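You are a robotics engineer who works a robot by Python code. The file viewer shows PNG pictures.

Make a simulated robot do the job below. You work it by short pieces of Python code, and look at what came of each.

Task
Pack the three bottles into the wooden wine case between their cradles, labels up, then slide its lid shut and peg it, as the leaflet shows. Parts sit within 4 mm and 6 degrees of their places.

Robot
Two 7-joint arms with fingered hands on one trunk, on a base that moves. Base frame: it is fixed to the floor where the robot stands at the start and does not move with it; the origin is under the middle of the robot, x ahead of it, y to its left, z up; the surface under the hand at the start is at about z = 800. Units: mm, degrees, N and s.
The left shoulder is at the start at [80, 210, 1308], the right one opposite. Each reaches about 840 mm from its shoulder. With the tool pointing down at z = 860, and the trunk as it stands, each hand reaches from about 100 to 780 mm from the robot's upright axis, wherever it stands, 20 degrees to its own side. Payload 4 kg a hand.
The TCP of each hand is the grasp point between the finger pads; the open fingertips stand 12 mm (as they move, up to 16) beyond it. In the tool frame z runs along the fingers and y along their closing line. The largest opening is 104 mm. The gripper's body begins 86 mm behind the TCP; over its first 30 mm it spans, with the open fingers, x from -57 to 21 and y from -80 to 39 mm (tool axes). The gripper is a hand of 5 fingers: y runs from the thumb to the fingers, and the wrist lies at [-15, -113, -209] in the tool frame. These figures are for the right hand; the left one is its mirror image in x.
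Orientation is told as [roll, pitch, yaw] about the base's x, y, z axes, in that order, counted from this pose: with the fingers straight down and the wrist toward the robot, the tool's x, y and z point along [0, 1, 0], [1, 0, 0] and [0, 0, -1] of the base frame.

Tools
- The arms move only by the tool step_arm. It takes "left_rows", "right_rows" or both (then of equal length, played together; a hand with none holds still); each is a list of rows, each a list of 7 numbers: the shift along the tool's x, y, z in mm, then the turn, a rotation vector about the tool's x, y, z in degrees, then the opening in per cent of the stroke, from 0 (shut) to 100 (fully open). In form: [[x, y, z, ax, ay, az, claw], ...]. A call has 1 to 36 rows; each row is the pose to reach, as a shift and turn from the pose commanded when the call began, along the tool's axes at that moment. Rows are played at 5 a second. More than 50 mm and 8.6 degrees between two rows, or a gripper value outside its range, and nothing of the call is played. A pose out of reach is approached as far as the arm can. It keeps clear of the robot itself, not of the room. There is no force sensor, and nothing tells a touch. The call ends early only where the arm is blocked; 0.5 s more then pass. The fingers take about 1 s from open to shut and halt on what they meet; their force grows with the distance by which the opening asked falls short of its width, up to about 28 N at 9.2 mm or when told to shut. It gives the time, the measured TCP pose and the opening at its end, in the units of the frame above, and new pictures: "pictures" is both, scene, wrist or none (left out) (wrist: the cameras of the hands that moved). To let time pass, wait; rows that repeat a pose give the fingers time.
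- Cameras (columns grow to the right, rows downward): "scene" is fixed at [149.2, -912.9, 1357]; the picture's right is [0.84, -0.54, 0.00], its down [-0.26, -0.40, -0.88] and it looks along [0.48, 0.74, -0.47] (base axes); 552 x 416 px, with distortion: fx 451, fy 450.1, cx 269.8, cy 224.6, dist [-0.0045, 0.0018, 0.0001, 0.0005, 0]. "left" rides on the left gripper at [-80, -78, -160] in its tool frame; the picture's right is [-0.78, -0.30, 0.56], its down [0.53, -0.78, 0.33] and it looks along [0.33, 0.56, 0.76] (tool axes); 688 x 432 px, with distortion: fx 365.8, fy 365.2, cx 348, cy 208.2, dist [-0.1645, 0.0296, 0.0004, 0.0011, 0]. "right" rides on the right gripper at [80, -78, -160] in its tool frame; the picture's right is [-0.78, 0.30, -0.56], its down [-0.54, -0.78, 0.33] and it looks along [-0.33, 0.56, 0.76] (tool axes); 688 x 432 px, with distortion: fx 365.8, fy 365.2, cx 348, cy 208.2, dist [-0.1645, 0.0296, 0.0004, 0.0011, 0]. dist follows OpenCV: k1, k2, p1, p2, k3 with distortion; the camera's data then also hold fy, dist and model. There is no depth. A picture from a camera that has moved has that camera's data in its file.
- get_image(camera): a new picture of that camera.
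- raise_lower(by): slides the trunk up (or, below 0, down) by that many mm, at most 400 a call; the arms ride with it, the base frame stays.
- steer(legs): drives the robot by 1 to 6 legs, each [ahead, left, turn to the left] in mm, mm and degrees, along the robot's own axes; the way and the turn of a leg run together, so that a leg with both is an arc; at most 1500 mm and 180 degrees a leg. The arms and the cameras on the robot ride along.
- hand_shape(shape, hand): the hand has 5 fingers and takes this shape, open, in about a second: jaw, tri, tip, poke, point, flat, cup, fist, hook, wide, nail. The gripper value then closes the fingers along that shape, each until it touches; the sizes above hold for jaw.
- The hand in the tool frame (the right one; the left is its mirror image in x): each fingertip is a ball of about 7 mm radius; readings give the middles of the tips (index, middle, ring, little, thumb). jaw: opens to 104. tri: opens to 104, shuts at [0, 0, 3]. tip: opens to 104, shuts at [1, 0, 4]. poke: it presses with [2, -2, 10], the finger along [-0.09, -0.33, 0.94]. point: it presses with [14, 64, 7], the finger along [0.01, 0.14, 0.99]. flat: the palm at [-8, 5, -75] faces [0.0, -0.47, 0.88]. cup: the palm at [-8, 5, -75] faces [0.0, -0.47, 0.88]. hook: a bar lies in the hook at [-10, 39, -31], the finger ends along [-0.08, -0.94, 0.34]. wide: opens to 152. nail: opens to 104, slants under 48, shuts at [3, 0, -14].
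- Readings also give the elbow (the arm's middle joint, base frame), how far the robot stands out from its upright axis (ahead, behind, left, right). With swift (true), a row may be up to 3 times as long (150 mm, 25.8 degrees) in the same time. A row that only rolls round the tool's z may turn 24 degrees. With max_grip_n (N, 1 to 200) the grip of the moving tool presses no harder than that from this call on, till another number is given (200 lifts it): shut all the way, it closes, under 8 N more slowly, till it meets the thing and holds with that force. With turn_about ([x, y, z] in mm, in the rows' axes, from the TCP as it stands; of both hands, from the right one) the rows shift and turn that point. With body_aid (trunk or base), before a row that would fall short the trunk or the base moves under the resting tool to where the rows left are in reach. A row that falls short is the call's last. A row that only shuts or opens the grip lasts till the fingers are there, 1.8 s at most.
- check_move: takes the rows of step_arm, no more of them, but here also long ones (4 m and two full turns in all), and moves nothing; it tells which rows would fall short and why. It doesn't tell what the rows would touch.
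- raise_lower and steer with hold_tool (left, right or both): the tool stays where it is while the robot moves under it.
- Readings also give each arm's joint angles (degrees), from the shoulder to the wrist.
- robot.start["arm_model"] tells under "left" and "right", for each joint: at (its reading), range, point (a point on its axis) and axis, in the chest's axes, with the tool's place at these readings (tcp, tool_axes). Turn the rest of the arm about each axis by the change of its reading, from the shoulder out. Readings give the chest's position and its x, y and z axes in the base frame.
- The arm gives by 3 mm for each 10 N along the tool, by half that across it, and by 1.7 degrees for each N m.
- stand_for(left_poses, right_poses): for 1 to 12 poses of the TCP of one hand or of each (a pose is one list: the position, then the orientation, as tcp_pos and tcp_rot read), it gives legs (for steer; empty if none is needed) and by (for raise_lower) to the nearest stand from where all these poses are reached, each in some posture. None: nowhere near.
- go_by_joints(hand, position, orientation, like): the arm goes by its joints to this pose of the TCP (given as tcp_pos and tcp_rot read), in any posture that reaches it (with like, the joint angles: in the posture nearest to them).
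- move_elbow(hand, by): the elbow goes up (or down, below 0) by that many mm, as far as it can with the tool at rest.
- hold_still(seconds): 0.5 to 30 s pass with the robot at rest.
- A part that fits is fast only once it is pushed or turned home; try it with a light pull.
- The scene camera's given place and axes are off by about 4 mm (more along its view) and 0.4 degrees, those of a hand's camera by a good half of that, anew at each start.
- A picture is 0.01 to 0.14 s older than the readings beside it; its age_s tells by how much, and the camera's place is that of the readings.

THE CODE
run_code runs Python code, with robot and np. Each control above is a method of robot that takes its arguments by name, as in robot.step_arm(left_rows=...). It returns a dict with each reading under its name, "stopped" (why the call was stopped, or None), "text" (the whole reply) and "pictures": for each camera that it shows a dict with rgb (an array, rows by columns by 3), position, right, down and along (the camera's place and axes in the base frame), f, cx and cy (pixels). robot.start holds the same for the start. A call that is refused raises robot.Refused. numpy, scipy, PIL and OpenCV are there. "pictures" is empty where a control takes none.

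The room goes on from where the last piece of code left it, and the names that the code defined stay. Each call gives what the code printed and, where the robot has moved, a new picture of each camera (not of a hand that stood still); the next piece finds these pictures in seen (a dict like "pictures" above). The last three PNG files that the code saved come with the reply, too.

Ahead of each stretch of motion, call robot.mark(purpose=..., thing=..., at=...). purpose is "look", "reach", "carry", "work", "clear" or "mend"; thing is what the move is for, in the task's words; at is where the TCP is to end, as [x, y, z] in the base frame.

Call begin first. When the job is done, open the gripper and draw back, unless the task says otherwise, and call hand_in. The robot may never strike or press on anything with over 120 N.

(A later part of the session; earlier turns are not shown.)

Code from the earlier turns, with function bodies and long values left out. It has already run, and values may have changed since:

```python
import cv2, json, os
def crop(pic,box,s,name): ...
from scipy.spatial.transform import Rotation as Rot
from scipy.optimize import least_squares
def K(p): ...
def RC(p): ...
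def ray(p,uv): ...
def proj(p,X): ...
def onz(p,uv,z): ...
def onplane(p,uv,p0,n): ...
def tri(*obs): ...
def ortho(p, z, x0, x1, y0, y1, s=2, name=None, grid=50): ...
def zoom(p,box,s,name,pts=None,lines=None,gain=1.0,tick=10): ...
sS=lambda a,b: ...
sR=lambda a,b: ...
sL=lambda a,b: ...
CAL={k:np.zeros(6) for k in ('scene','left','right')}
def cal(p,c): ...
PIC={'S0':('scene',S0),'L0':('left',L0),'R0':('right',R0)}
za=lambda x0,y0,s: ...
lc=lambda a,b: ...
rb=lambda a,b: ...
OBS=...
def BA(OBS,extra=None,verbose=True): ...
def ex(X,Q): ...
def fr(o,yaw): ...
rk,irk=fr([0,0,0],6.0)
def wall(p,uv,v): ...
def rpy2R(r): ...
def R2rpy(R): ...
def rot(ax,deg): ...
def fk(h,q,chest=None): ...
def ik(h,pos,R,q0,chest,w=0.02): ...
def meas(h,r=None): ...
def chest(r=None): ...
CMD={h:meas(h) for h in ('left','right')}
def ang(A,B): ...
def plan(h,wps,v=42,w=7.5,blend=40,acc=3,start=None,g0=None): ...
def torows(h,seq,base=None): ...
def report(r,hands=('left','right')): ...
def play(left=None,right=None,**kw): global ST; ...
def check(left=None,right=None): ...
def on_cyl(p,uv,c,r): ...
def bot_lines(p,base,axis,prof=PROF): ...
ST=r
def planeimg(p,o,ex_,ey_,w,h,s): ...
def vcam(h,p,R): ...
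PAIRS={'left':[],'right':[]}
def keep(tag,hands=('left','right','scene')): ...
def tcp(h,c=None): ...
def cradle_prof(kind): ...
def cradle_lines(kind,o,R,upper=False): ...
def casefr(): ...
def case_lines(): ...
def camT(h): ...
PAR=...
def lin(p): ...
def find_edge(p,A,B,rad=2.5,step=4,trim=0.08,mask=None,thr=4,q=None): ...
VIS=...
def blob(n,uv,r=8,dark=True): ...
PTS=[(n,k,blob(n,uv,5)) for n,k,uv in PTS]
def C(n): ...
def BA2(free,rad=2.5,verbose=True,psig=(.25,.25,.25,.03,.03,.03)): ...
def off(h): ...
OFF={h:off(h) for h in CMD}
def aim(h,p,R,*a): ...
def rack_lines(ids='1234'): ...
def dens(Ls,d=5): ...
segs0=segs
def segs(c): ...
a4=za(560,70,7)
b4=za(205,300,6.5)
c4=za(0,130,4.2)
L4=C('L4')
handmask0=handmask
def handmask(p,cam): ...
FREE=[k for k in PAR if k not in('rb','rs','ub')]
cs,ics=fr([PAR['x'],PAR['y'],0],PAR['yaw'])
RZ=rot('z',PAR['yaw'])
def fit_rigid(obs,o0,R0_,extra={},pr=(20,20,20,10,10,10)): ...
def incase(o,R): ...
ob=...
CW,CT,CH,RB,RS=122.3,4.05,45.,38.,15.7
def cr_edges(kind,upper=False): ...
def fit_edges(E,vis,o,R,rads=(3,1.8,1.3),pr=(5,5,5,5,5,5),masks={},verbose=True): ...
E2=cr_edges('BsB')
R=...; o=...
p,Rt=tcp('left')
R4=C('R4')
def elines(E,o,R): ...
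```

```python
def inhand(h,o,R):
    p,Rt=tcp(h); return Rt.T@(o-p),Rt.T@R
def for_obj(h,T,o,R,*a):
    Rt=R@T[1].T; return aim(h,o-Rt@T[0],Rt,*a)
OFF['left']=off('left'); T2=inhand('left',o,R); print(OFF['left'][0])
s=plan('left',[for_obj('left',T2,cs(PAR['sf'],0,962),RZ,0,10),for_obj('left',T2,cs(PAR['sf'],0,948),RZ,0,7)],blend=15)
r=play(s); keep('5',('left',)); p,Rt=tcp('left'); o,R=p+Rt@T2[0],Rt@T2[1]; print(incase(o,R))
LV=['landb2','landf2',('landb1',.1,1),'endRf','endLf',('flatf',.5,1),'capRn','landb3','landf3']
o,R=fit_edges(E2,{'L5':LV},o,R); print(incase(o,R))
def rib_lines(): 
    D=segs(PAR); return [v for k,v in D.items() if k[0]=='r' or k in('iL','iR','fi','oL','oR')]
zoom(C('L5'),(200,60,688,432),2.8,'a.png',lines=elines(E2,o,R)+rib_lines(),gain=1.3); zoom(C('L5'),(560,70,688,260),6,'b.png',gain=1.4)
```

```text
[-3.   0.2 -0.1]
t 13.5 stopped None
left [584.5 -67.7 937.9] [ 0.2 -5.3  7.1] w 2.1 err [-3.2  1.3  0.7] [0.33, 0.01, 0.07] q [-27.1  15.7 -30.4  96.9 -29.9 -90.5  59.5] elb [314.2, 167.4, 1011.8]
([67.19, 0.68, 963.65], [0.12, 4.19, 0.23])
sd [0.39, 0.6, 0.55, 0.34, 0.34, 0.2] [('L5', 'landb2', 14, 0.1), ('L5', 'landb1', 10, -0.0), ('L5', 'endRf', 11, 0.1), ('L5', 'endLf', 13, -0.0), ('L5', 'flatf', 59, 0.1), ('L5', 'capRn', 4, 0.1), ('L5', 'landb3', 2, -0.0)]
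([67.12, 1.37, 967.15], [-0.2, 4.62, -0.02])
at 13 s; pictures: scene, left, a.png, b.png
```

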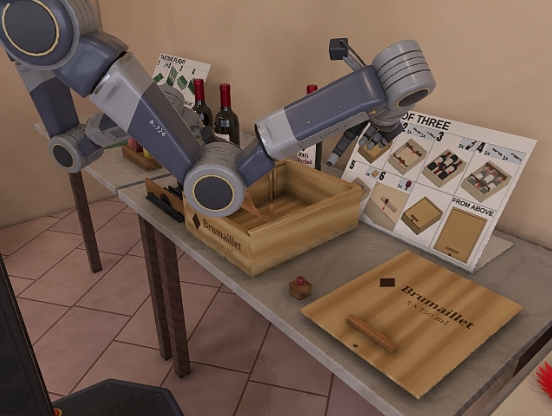

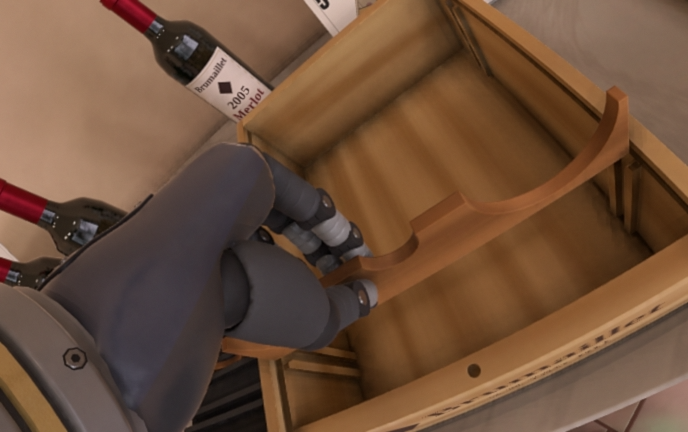

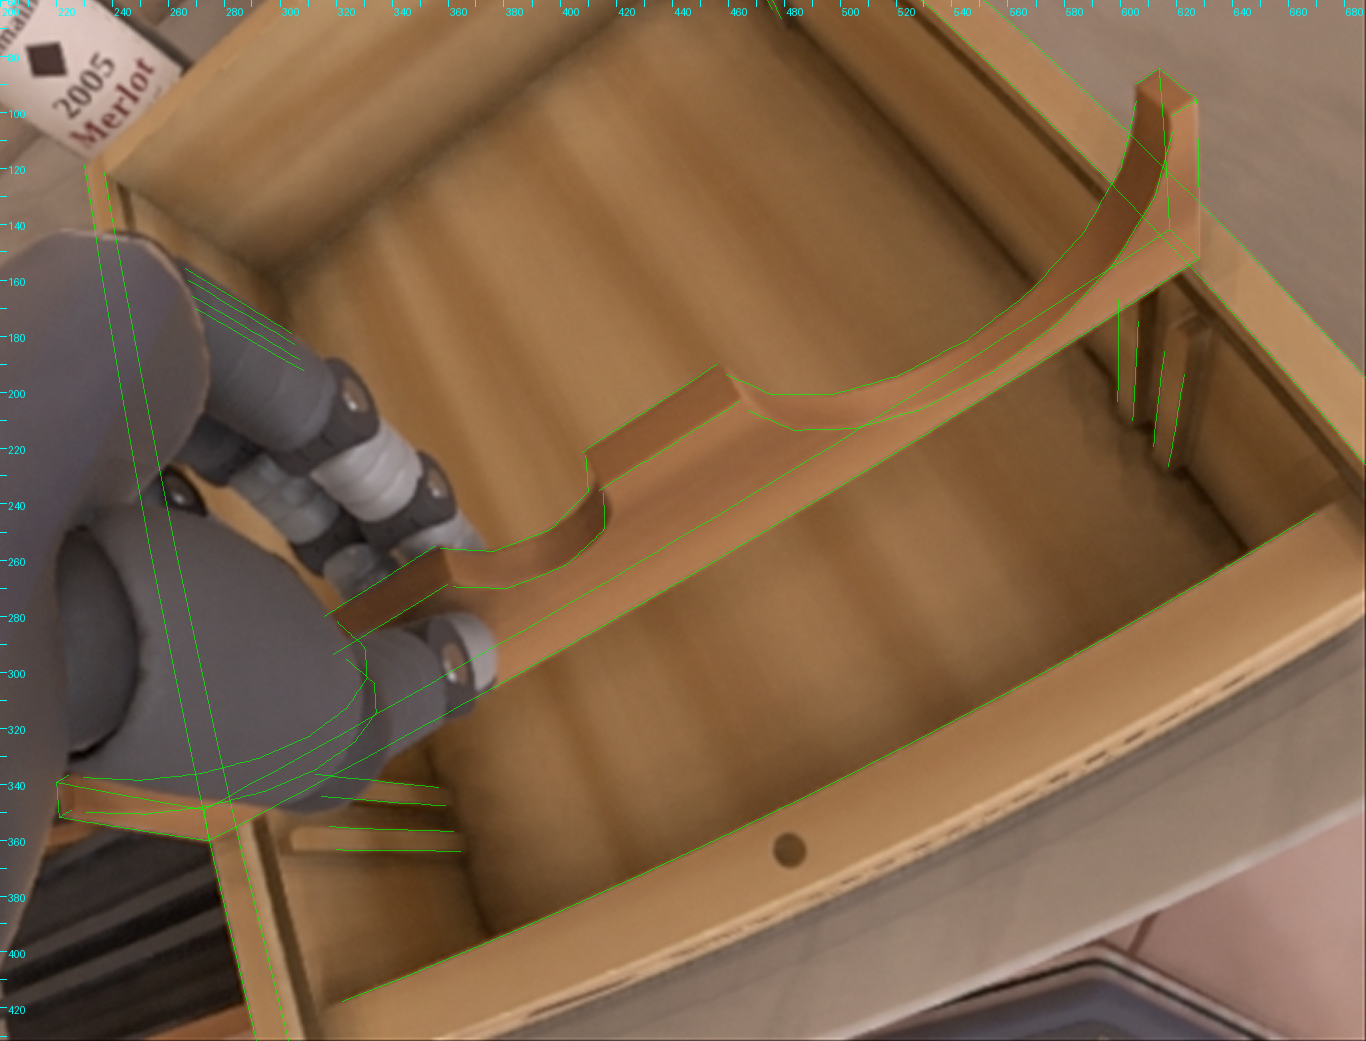

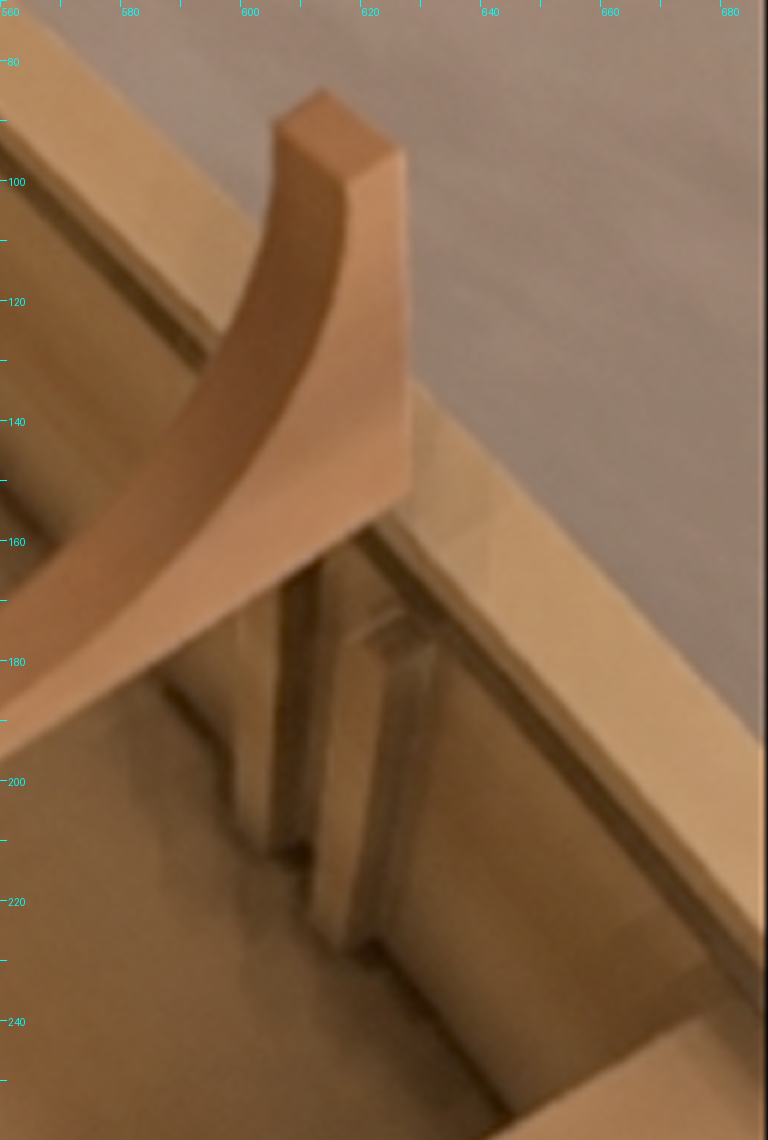

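```python
PAIRS['left'].pop()
CUR={'left':seen['left'],'right':PIC['R4'][1]}
def tcp(h,c=None):
    c=c or CUR[h]; t,Rc=camT(h); R=RC(c).T@Rc; return np.array(c['position'])-R@t,R
def snap(tag,hands=('left','right')):
    for h in hands:
        g=robot.get_image(camera=h); c=g['pictures'][h]; n={'left':'L','right':'R','scene':'S'}[h]+tag; PIC[n]=(h,c); CUR[h]=c
        if h!='scene' and h+'_tcp_pos' in g: p,R=meas(h,g)
        elif h!='scene': p,R=meas(h)
        if h!='scene':
            e=(R.T@(c['position']-p),RC(c)@R)
            if np.linalg.norm(e[0]-camT(h)[0])<4 and not any(np.allclose(e[0],x[0],atol=.15) for x in PAIRS[h]): PAIRS[h].append(e)
t_old=camT('left')[0]
snap('5'); print([x[0].round(1).tolist() for x in PAIRS['left']])
T2=inhand('left',*fit_edges(E2,{'L4':LV+['landf2'],'R4':['landb2','landb1','endRb','capRf',('flatf',.55,1),'capRn']},o,R,verbose=False)) if False else None
o4,R4_=cs(67.59,0.64,966.54),RZ@Rot.from_rotvec([0.06,5.04,0.23],degrees=True).as_matrix()
p,Rt=tcp('left',PIC['L4'][1]); T2=(Rt.T@(o4-p),Rt.T@R4_)
p,Rt=tcp('left'); o,R=p+Rt@T2[0],Rt@T2[1]; print(incase(o,R))
RV=['landb2','landb1','endRb','capRf',('flatf',.55,.9),'capRn']
o,R=fit_edges(E2,{'L5':LV,'R5':RV},o,R); print(incase(o,R))
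zoom(C('L5'),(200,60,688,432),2.8,'a.png',lines=elines(E2,o,R)+rib_lines(),gain=1.3); zoom(C('L5'),(560,70,688,260),6,'b.png',gain=1.4);zoom(C('L5'),(205,300,405,432),6.5,'c.png',gain=1.5)
```

```text
[[-80.9, -76.6, -159.0], [-80.7, -77.7, -159.5], [-80.6, -75.0, -160.4], [-81.1, -78.1, -160.2], [-79.3, -77.3, -159.2], [-81.2, -76.5, -158.7]]
([67.43, -0.26, 947.58], [0.23, -0.08, 0.28])
sd [0.11, 0.14, 0.19, 0.12, 0.16, 0.06] [('L5', 'landb2', 14, -0.3), ('L5', 'landf2', 14, 0.7), ('L5', 'landb1', 10, -0.2), ('L5', 'endRf', 9, 0.1), ('L5', 'endLf', 13, 0.0), ('L5', 'flatf', 59, 0.0), ('L5', 'capRn', 4, 0.0), ('L5', 'landb3', 2, -0.7), ('L5', 'landf3', 2, 0.2), ('R5', 'landb2', 4, -0.4), ('R5', 'landb1', 3, -0.1), ('R5', 'endRb', 2, 1.1), ('R5', 'flatf', 13, 0.1), ('R5', 'capRn', 2, 0.4)]
([67.02, 0.76, 948.08], [-0.27, -0.27, -0.06])
at 13 s; pictures: a.png, b.png, c.png
```

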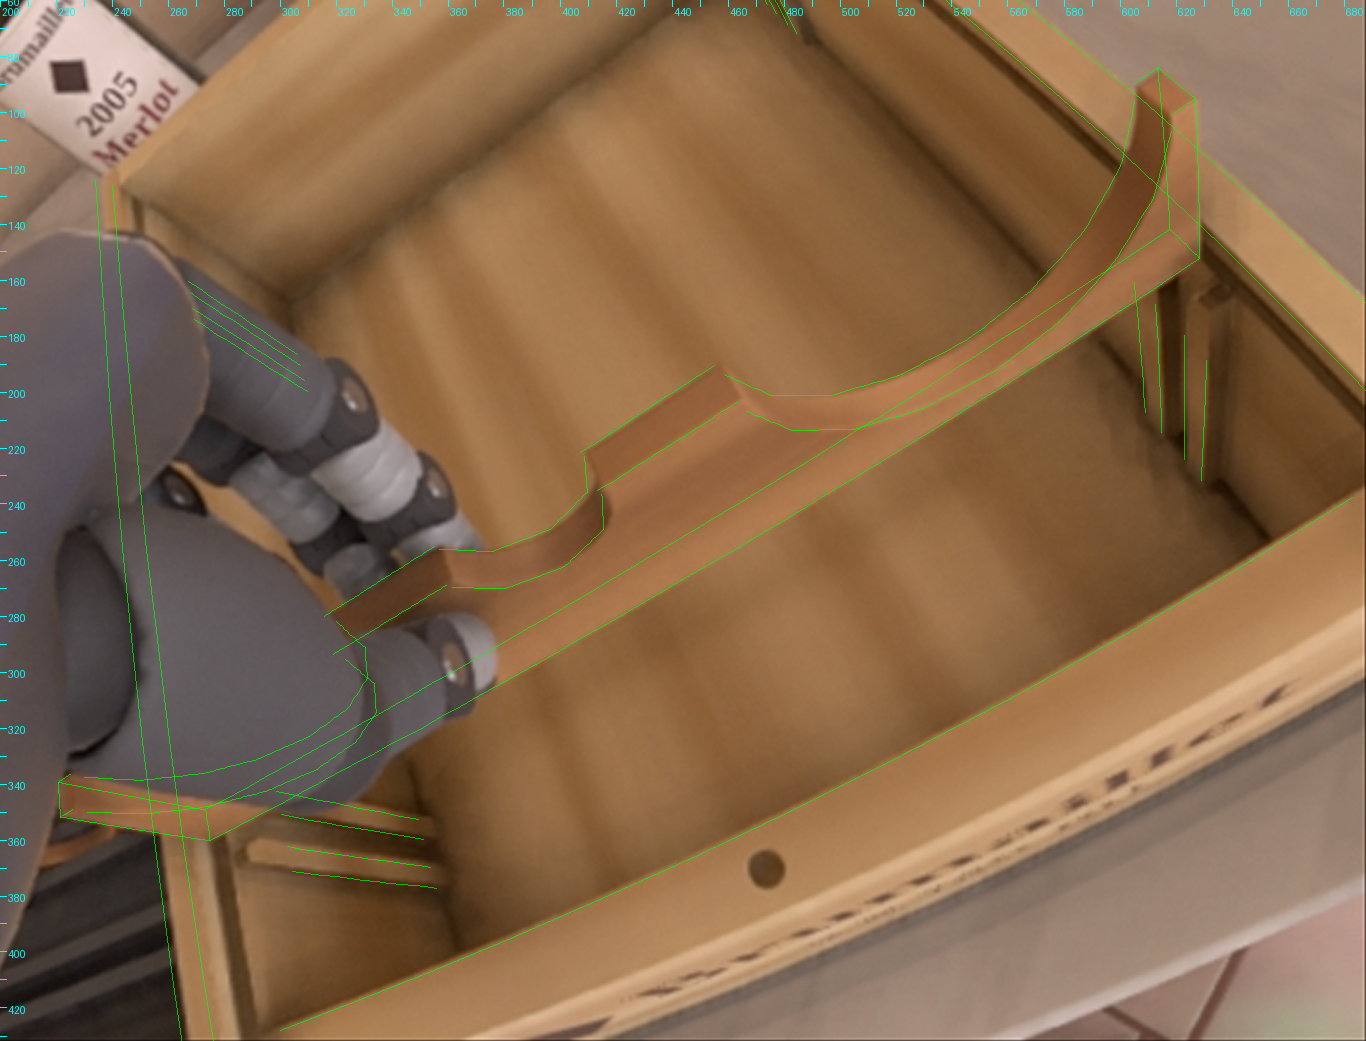

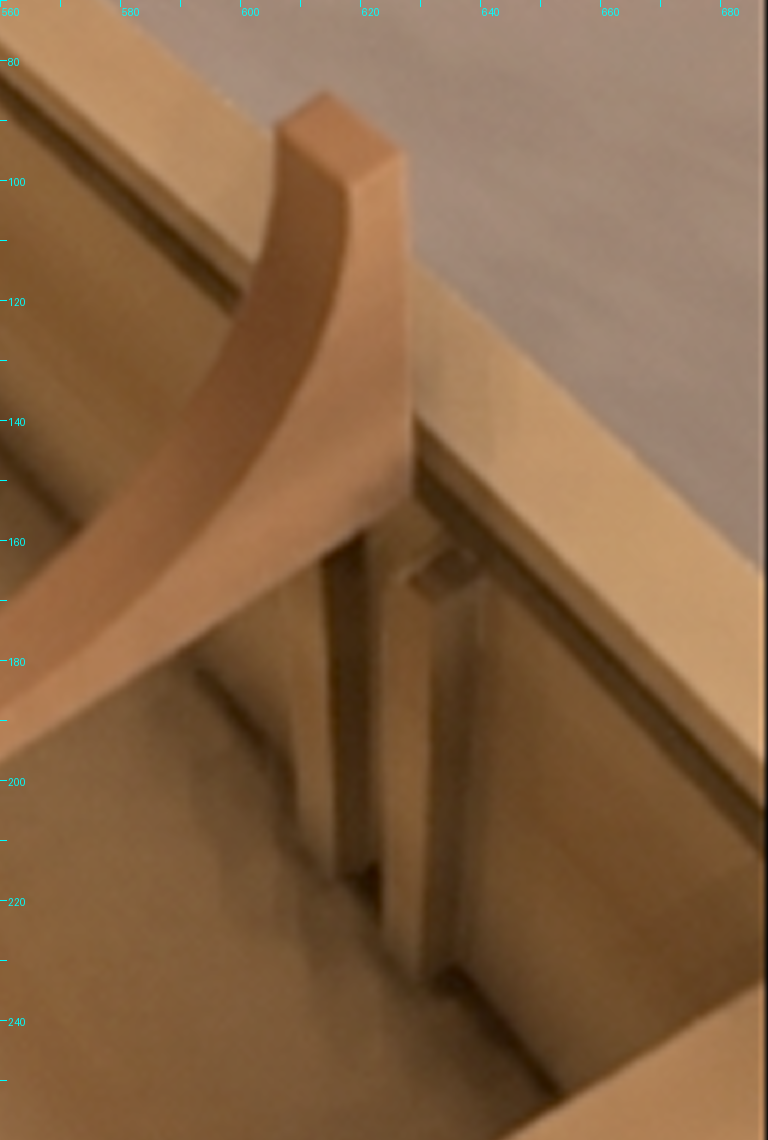

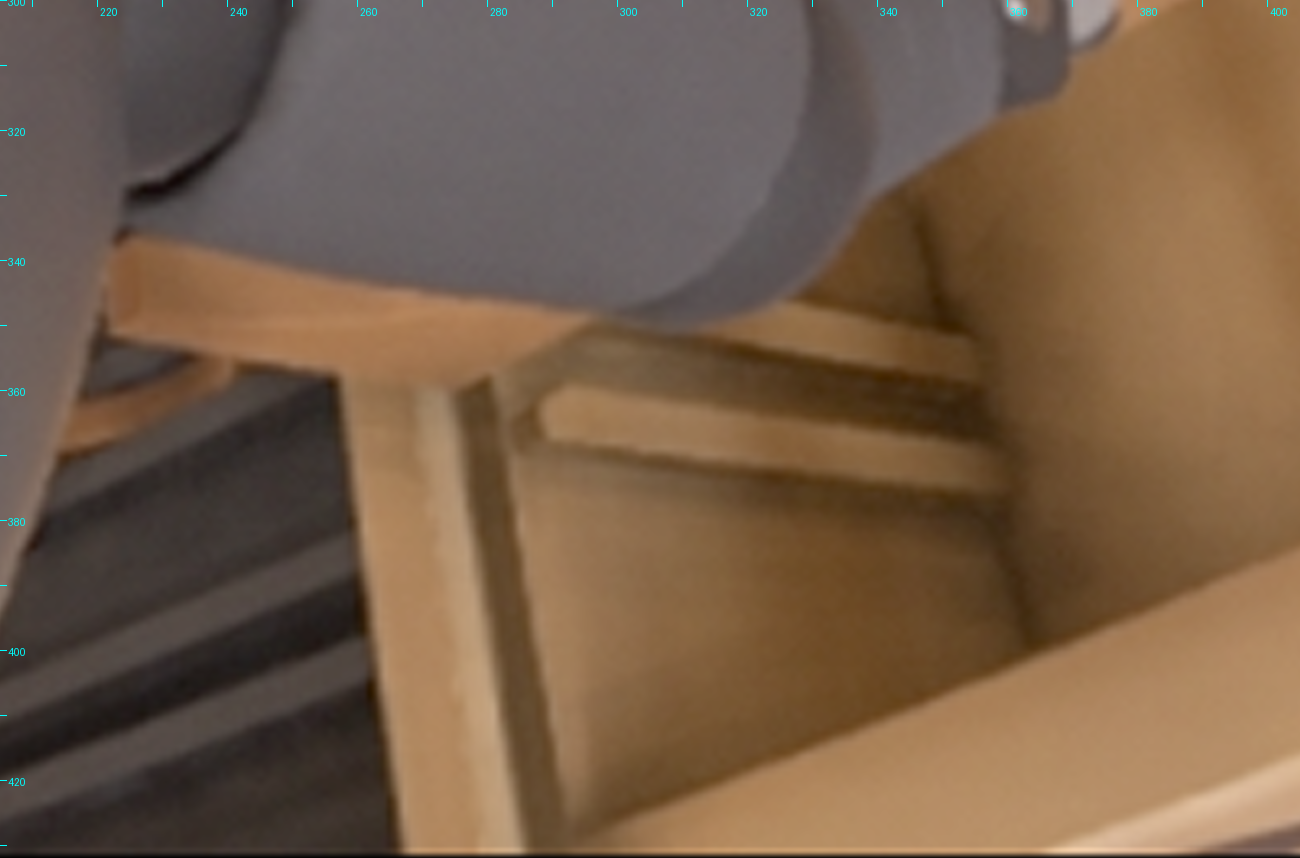

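```python
def shift(h,d,g=None,v=12,blend=12): return plan(h,[(CMD[h][0]+np.array(d,float),CMD[h][1],g,v)],v=max(v,10),blend=blend)
def same(n0,n1,box,h='left'):
    a=PIC[n0][1]['rgb'][box[1]:box[3],box[0]:box[2]].astype(np.float32); b=PIC[n1][1]['rgb']
    m=cv2.matchTemplate(b[max(box[1]-15,0):box[3]+15,box[0]-15:box[2]+15].astype(np.float32),a,cv2.TM_CCOEFF_NORMED); _,mx,_,l=cv2.minMaxLoc(m); return l[0]-15,l[1]-min(15,box[1]),round(mx,2)
r=play(shift('left',RZ@[0,-.3,-20],v=7)); snap('6',('left',))
p,Rt=tcp('left'); o,R=p+Rt@T2[0],Rt@T2[1]; print(incase(o,R)); o2,R2=fit_edges(E2,{'L6':LV},o,R); print(incase(o2,R2))
if np.linalg.norm(o2-o)<2 and ang(R,R2)<1.2:
    r=play(shift('left',[0,0,854.5-o[2]],v=18)); snap('7',('left',))
    p,Rt=tcp('left'); o,R=p+Rt@T2[0],Rt@T2[1]; print(incase(o,R)); o2,R2=fit_edges(E2,{'L7':LV},o,R); print(incase(o2,R2))
```

```text
t 15.0 stopped None
left [587.  -69.1 917.7] [ 0.2 -5.3  7.1] w 2.0 err [-0.7  0.2  0.5] [0.33, 0.01, 0.07] q [-26.8  14.1 -30.4  94.3 -30.6 -86.8  61.2] elb [306.3, 173.7, 1013.0]
([69.13, -0.71, 927.8], [0.4, -0.13, 0.32])
sd [0.43, 0.65, 0.53, 0.38, 0.32, 0.25] [('L6', 'landb2', 14, -0.2), ('L6', 'landf2', 14, 0.5), ('L6', 'landb1', 9, -0.2), ('L6', 'endRf', 10, 0.4), ('L6', 'endLf', 10, -0.1), ('L6', 'flatf', 33, 0.2), ('L6', 'capRn', 4, 0.3), ('L6', 'landb3', 2, -0.3), ('L6', 'landf3', 2, 0.4)]
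([68.87, -0.31, 927.66], [0.24, 0.17, 0.03])
t 16.7 stopped None
left [583.9 -69.1 844.8] [ 0.2 -5.3  7.1] w 2.0 err [-3.8  0.2  0.9] [0.33, 0.01, 0.07] q [-26.3  10.3 -30.6  83.8 -33.7 -74.8  68.5] elb [289.3, 178.6, 1008.4]
([68.53, -0.16, 855.18], [0.4, -0.2, 0.22])
sd [0.54, 0.73, 0.67, 0.41, 0.36, 0.26] [('L7', 'landb2', 14, -0.3), ('L7', 'landf2', 13, 0.3), ('L7', 'landb1', 10, -0.1), ('L7', 'endRf', 7, 0.1), ('L7', 'endLf', 8, -0.1), ('L7', 'flatf', 38, 0.2), ('L7', 'capRn', 1, 0.1), ('L7', 'landb3', 1, -0.1), ('L7', 'landf3', 1, 0.1)]
([66.9, 2.73, 857.17], [-0.62, -1.64, -0.41])
at 17 s; pictures: scene, left
```

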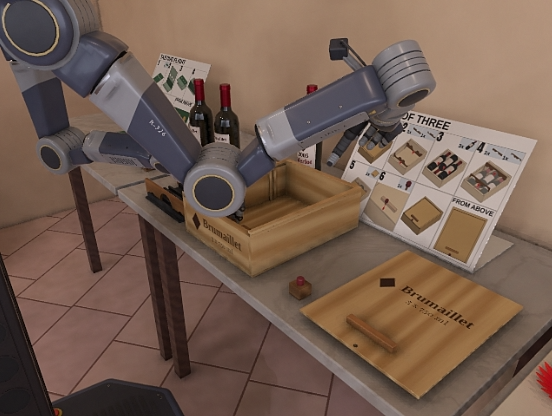

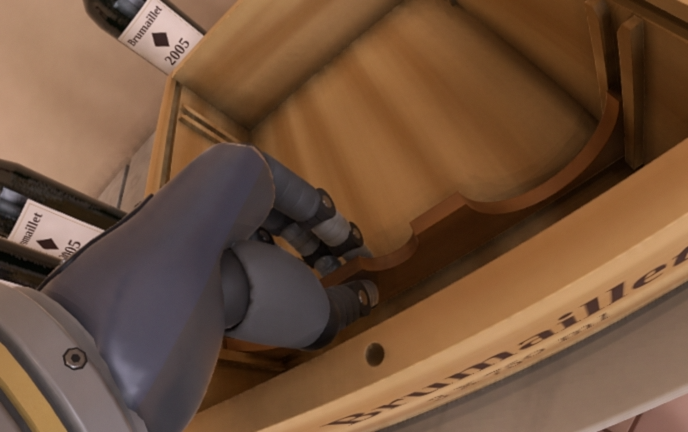

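```python
def case_E():
    c=dict(PAR); c.update(x=0,y=0,yaw=0); return {k:[v] for k,v in segs(c).items() if k[0]!='c'}
def case_fit(vis,verbose=False,rads=(4,2.5,1.5),pr=(3,3,3,.5,.5,.5)):
    c0=cs(170,0,880); E={k:[v[0]-[170,0,880]] for k,v in case_E().items()}
    o,R=fit_edges(E,vis,c0,RZ,rads=rads,pr=pr,masks={n:handmask(PIC[n][1],PIC[n][0]) for n in vis},verbose=verbose)
    print('case shift',(ics(o)-[170,0,880]).round(2).tolist(),Rot.from_matrix(RZ.T@R).as_rotvec(degrees=True).round(2).tolist()); return o,R
for n in ('L5','L6'): case_fit({n:['oR','iR','fi','oB','rfR1','rfR0','rbR1']})
snap('7',('right',))
for n in ('R2','R5','R7'): case_fit({n:['oB','iR','fo','bR','vFR','rbL0','rbL2',('oL',.5,1)]})
zoom(C('L7'),(140,0,688,432),2.4,'a.png',lines=elines(E2,o,R)+rib_lines(),gain=1.6); zoom(C('L7'),(540,0,688,200),6,'b.png',gain=1.8)
```

```text
case shift [0.65, -0.8, -1.0] [-0.15, 0.24, -0.06]
case shift [1.39, -1.15, -0.49] [0.19, -0.1, 0.11]
case shift [0.06, -0.1, 0.17] [0.08, 0.06, 0.05]
case shift [0.88, -0.12, 0.57] [0.1, -0.02, 0.04]
case shift [0.93, -0.03, 0.58] [0.09, -0.06, -0.02]
at 17 s; pictures: a.png, b.png
```

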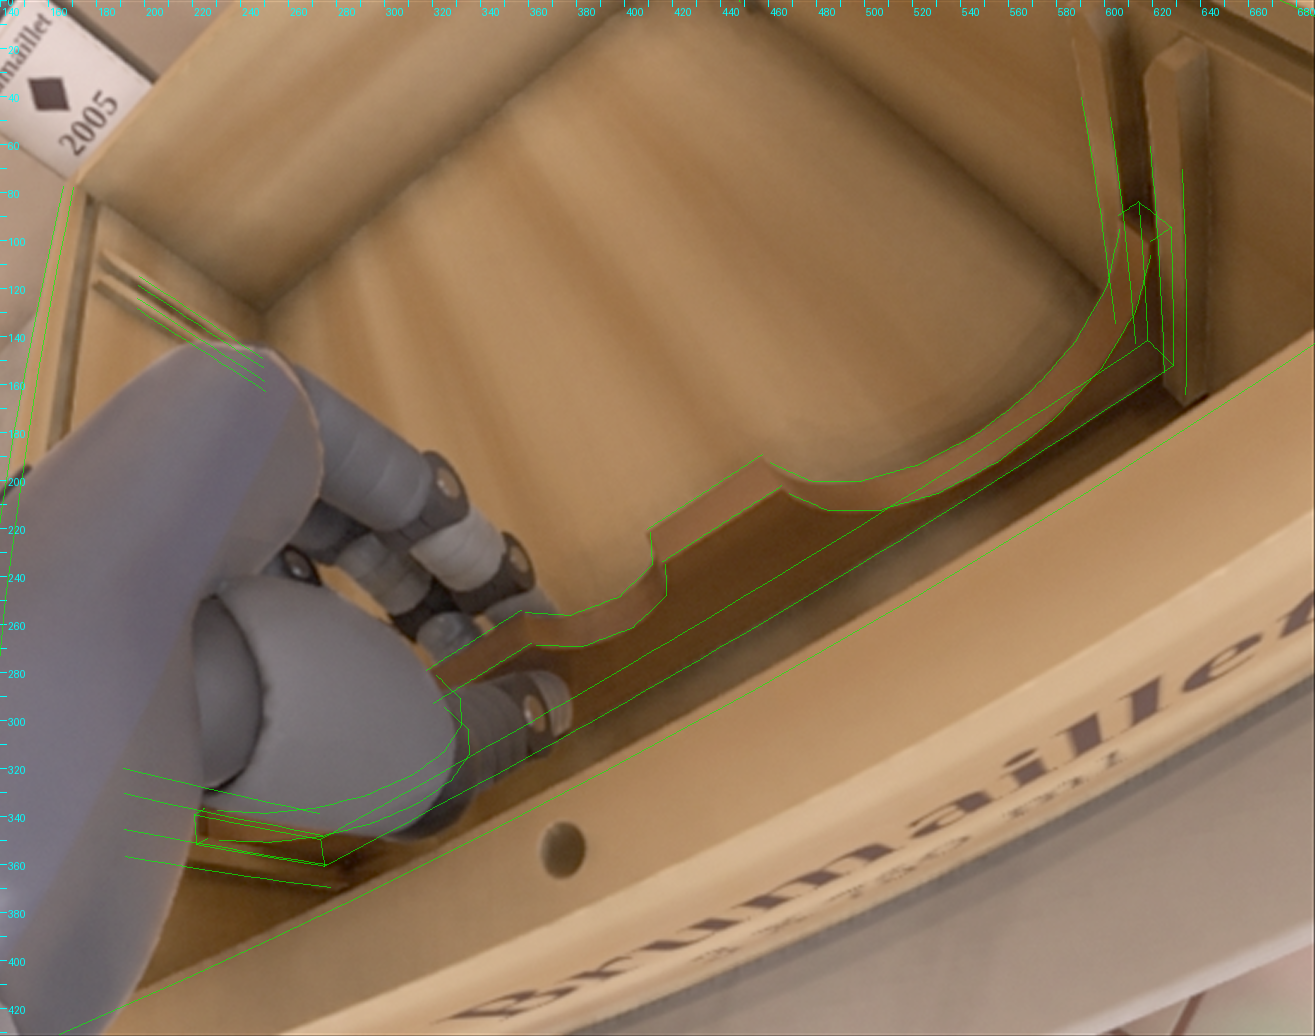

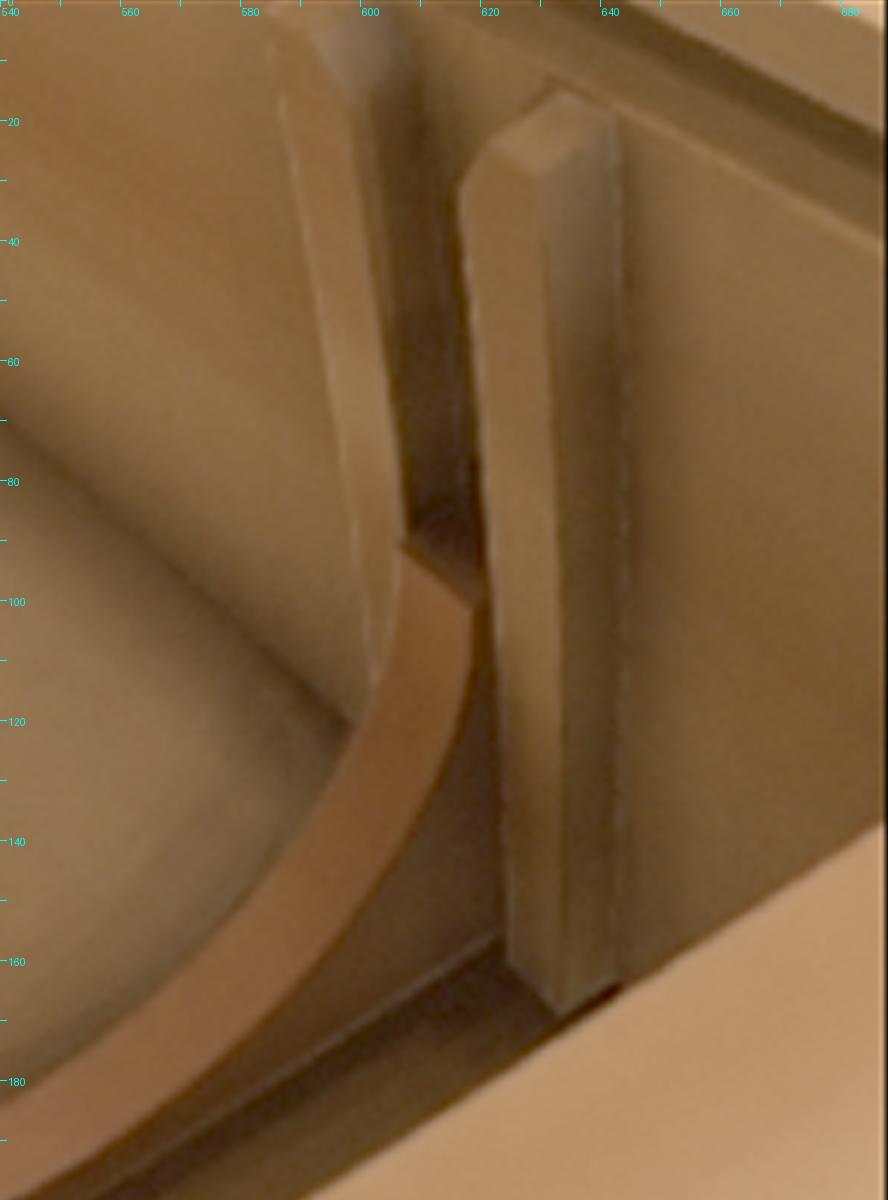

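```python
OFF['left']=(np.array([-2.2,0.,1.]),OFF['left'][1])
robot.mark(purpose='clear',thing='lower front cradle',at=(CMD['left'][0]+[0,0,110]).round().tolist())
p0,R0_=CMD['left']
r=play([(p0+[0,0,-1],R0_,8),(p0+[0,0,-1],R0_,17),(p0+[0,0,-1],R0_,17)])
pc3=rk(PAR['u3'],PAR['v3']-54,PAR['ct']-11.5); Rc3=rot('z',PAR['a3'])@rpy2R([0,-4.5,0])
robot.mark(purpose='reach',thing='lower back cradle',at=pc3.round().tolist())
s=plan('left',[(p0+[0,0,25],R0_,17,20),(p0+[2,0,105],R0_,20),aim('left',pc3+[0,-25,115],Rc3,24),aim('left',pc3+[0,0,75],Rc3,24),aim('left',pc3+[0,0,30],Rc3,24,25)])
r=play(s); snap('8')
zoom(C('L8'),(200,0,688,432),2.6,'a.png',lines=dens(rack_lines('3')),gain=1.5)
zoom(C('R8'),(0,130,230,432),4,'b.png',lines=elines(E2,cs(PAR['sf'],0,853),RZ),gain=1.5)
```

```text
t 18.1 stopped None
left [584.2 -69.4 844.3] [ 0.2 -5.3  7.1] w 15.7 err [-3.5 -0.1  1.4] [0.33, 0.01, 0.07] q [-26.4  10.4 -30.6  83.6 -33.7 -74.8  68.6] elb [289.3, 178.6, 1008.4]
t 21.6 stopped None
left [622.9 133.6 869.8] [ 0.1 -4.4  6.3] w 22.4 err [-0.   0.4 -0.2] [-0.02, 0.09, -0.01] q [ -1.6  -6.  -10.3 103.5 -15.2 -58.4  21.2] elb [197.4, 194.1, 1013.5]
at 22 s; pictures: scene, left, a.png, b.png
```

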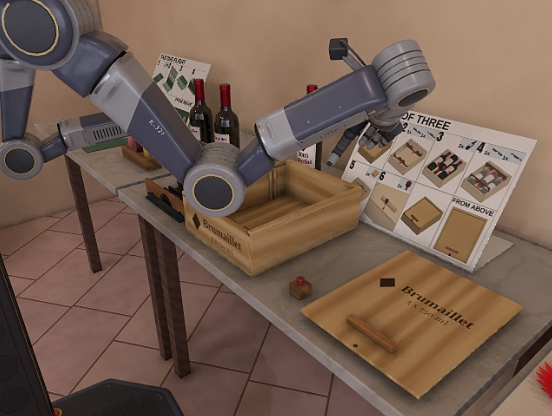

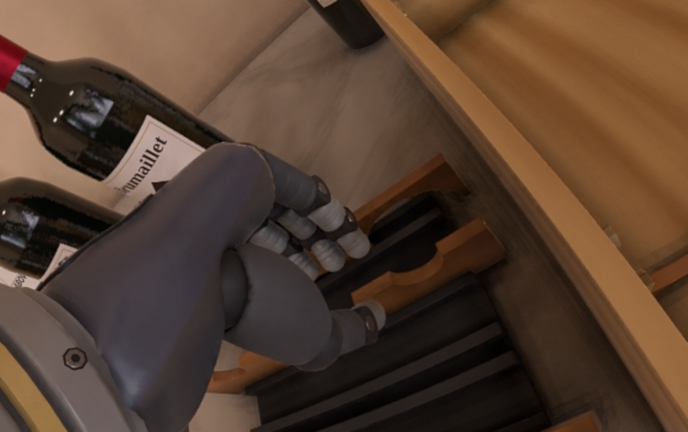

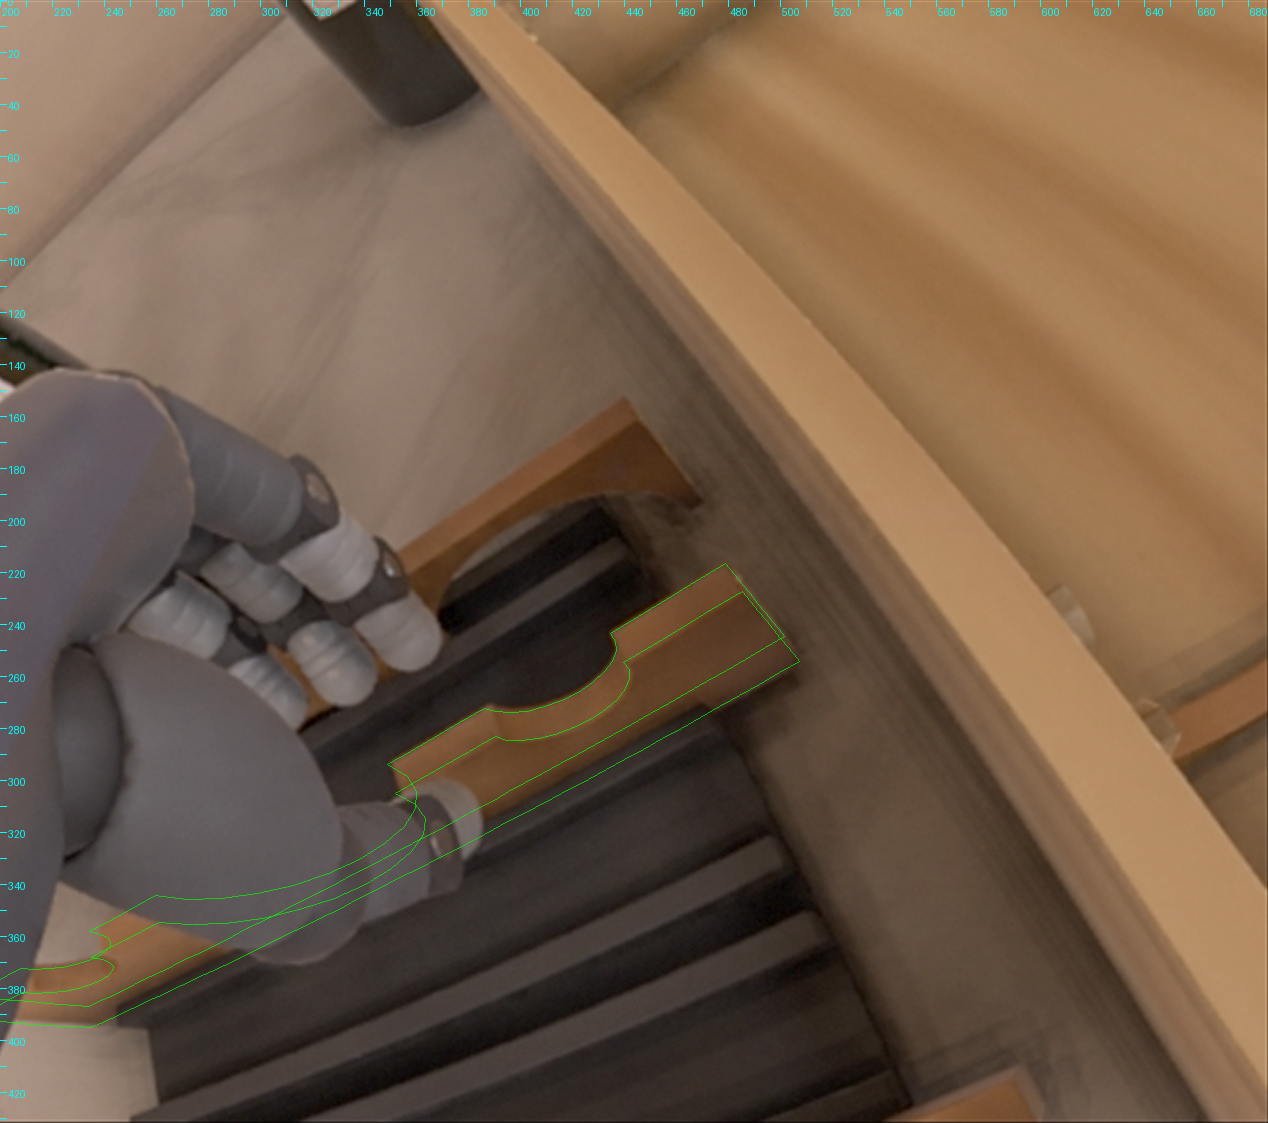

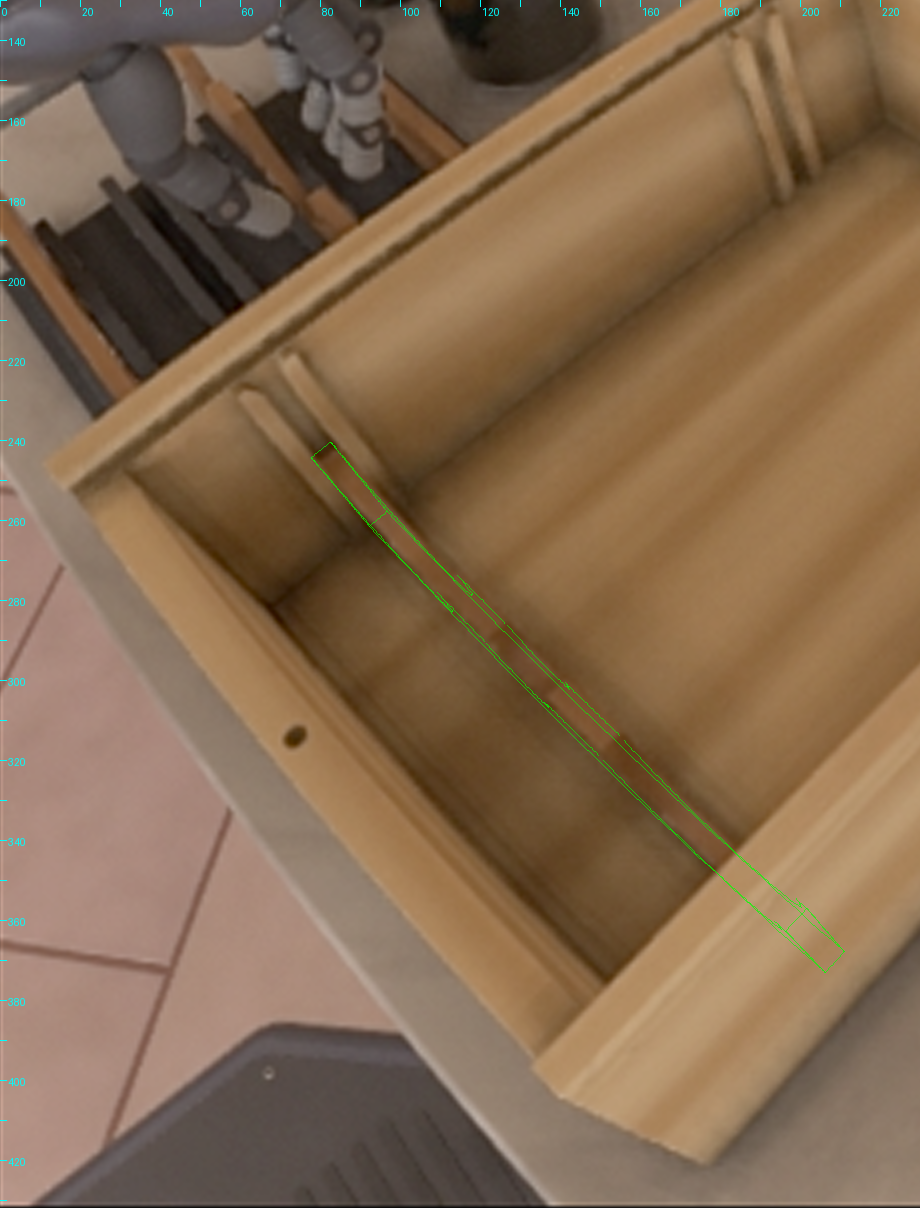

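```python
OFF['left']=(np.array([-1.2,0.2,0.5]),np.eye(3))
Rb=RZ@rpy2R([0,-4.5,0])
check(plan('left',[aim('left',pc3+[0,0,130],Rc3,0),aim('left',cs(274,-54,960),Rb,0),aim('left',cs(274,-54,842),Rb,0)]))
print(ik('left',cs(274,-54,842),Rb,ST['left_joint angles'],chest()))
s=plan('left',[aim('left',pc3,Rc3,22,15)],blend=15); s+=[(s[-1][0],s[-1][1],0)]
r=play(s,max_grip_n=18); print(r['left_fingertips'],pc3)
```

```text
15 rows: every row is in reach
left fingertips at the last pose, as now bent (base frame): [[821.0, -125.0, 839.0], [820.0, -108.0, 839.0], [818.0, -92.0, 843.0], [817.0, -77.0, 855.0], [782.0, -124.0, 837.0]]
(array([-33.8,  54.7, -15.6,  17.1, -26.9, -47.6,  67.8]), np.float64(0.06802754274261494))
t 24.0 stopped None
left [620.1 133.4 842.9] [ 0.  -4.4  6.3] w 0.3 err [-1.8  0.4  2.4] [-0.01, 0.1, 0.16] q [ -1.6  -7.  -10.3  98.9 -16.4 -53.   23. ] elb [196.1, 193.9, 1011.3]
[[-7.1, 7.6, 4.4], [11.5, 8.0, 4.6], [28.1, 1.0, 1.4], [42.8, 1.9, -12.0], [-0.7, -9.2, 3.3]] [620.7 133.2 841. ]
at 24 s; pictures: scene, left
```

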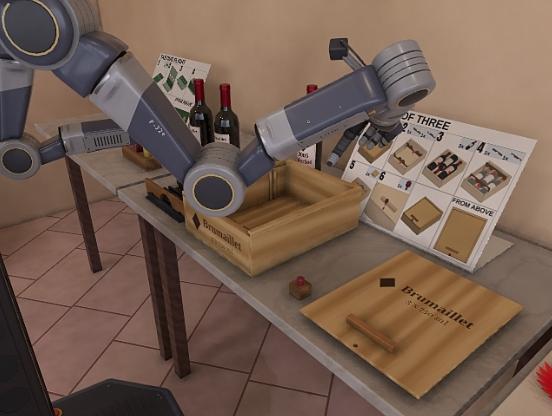

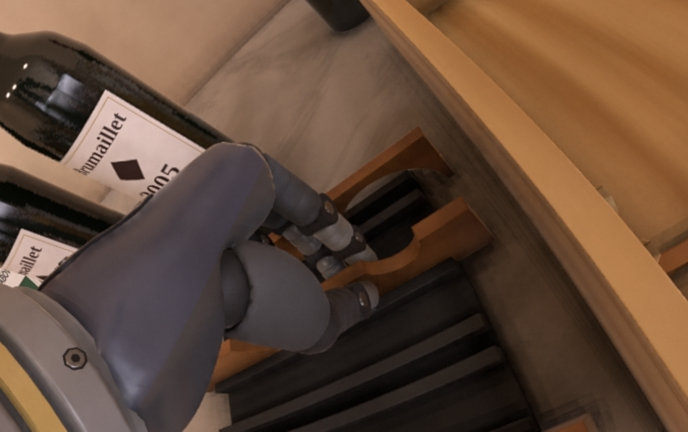

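```python
tgt=cs(PAR['sb'],-54,957)
robot.mark(purpose='carry',thing='lower back cradle',at=cs(PAR['sb'],-54,842).round().tolist())
s=plan('left',[aim('left',pc3+[0,0,30],Rc3,0,20),aim('left',pc3+[0,0,140],Rc3,0),aim('left',(675,0,980),Rb,0),aim('left',tgt+[-10,10,18],Rb,0),aim('left',tgt,Rb,0,25)])
r=play(s); print(r['left_fingertips']); snap('9')
E3=cr_edges('sBs')
p,Rt=tcp('left'); o,R=p+RZ@[0,54,10],RZ
zoom(C('L9'),(180,100,600,432),3,'a.png',lines=elines(E3,o,R)+rib_lines(),gain=1.4); zoom(C('R9'),(120,20,400,260),4.5,'b.png',lines=elines(E3,o,R),gain=1.4)
```

```text
t 27.5 stopped None
left [ 801.2 -122.9  956.9] [ 0.3 -4.3  7.3] w 0.0 err [-1.7 -1.3  0.4] [0.27, 0.24, -0.13] q [-29.   53.5 -20.4  43.2 -17.  -69.   55.2] elb [454.9, 82.9, 1114.9]
[[-5.8, 7.4, 4.9], [11.5, 8.0, 4.6], [28.1, 1.0, 1.4], [42.8, 1.9, -12.0], [-0.7, -9.2, 3.3]]
at 28 s; pictures: scene, left, a.png, b.png
```

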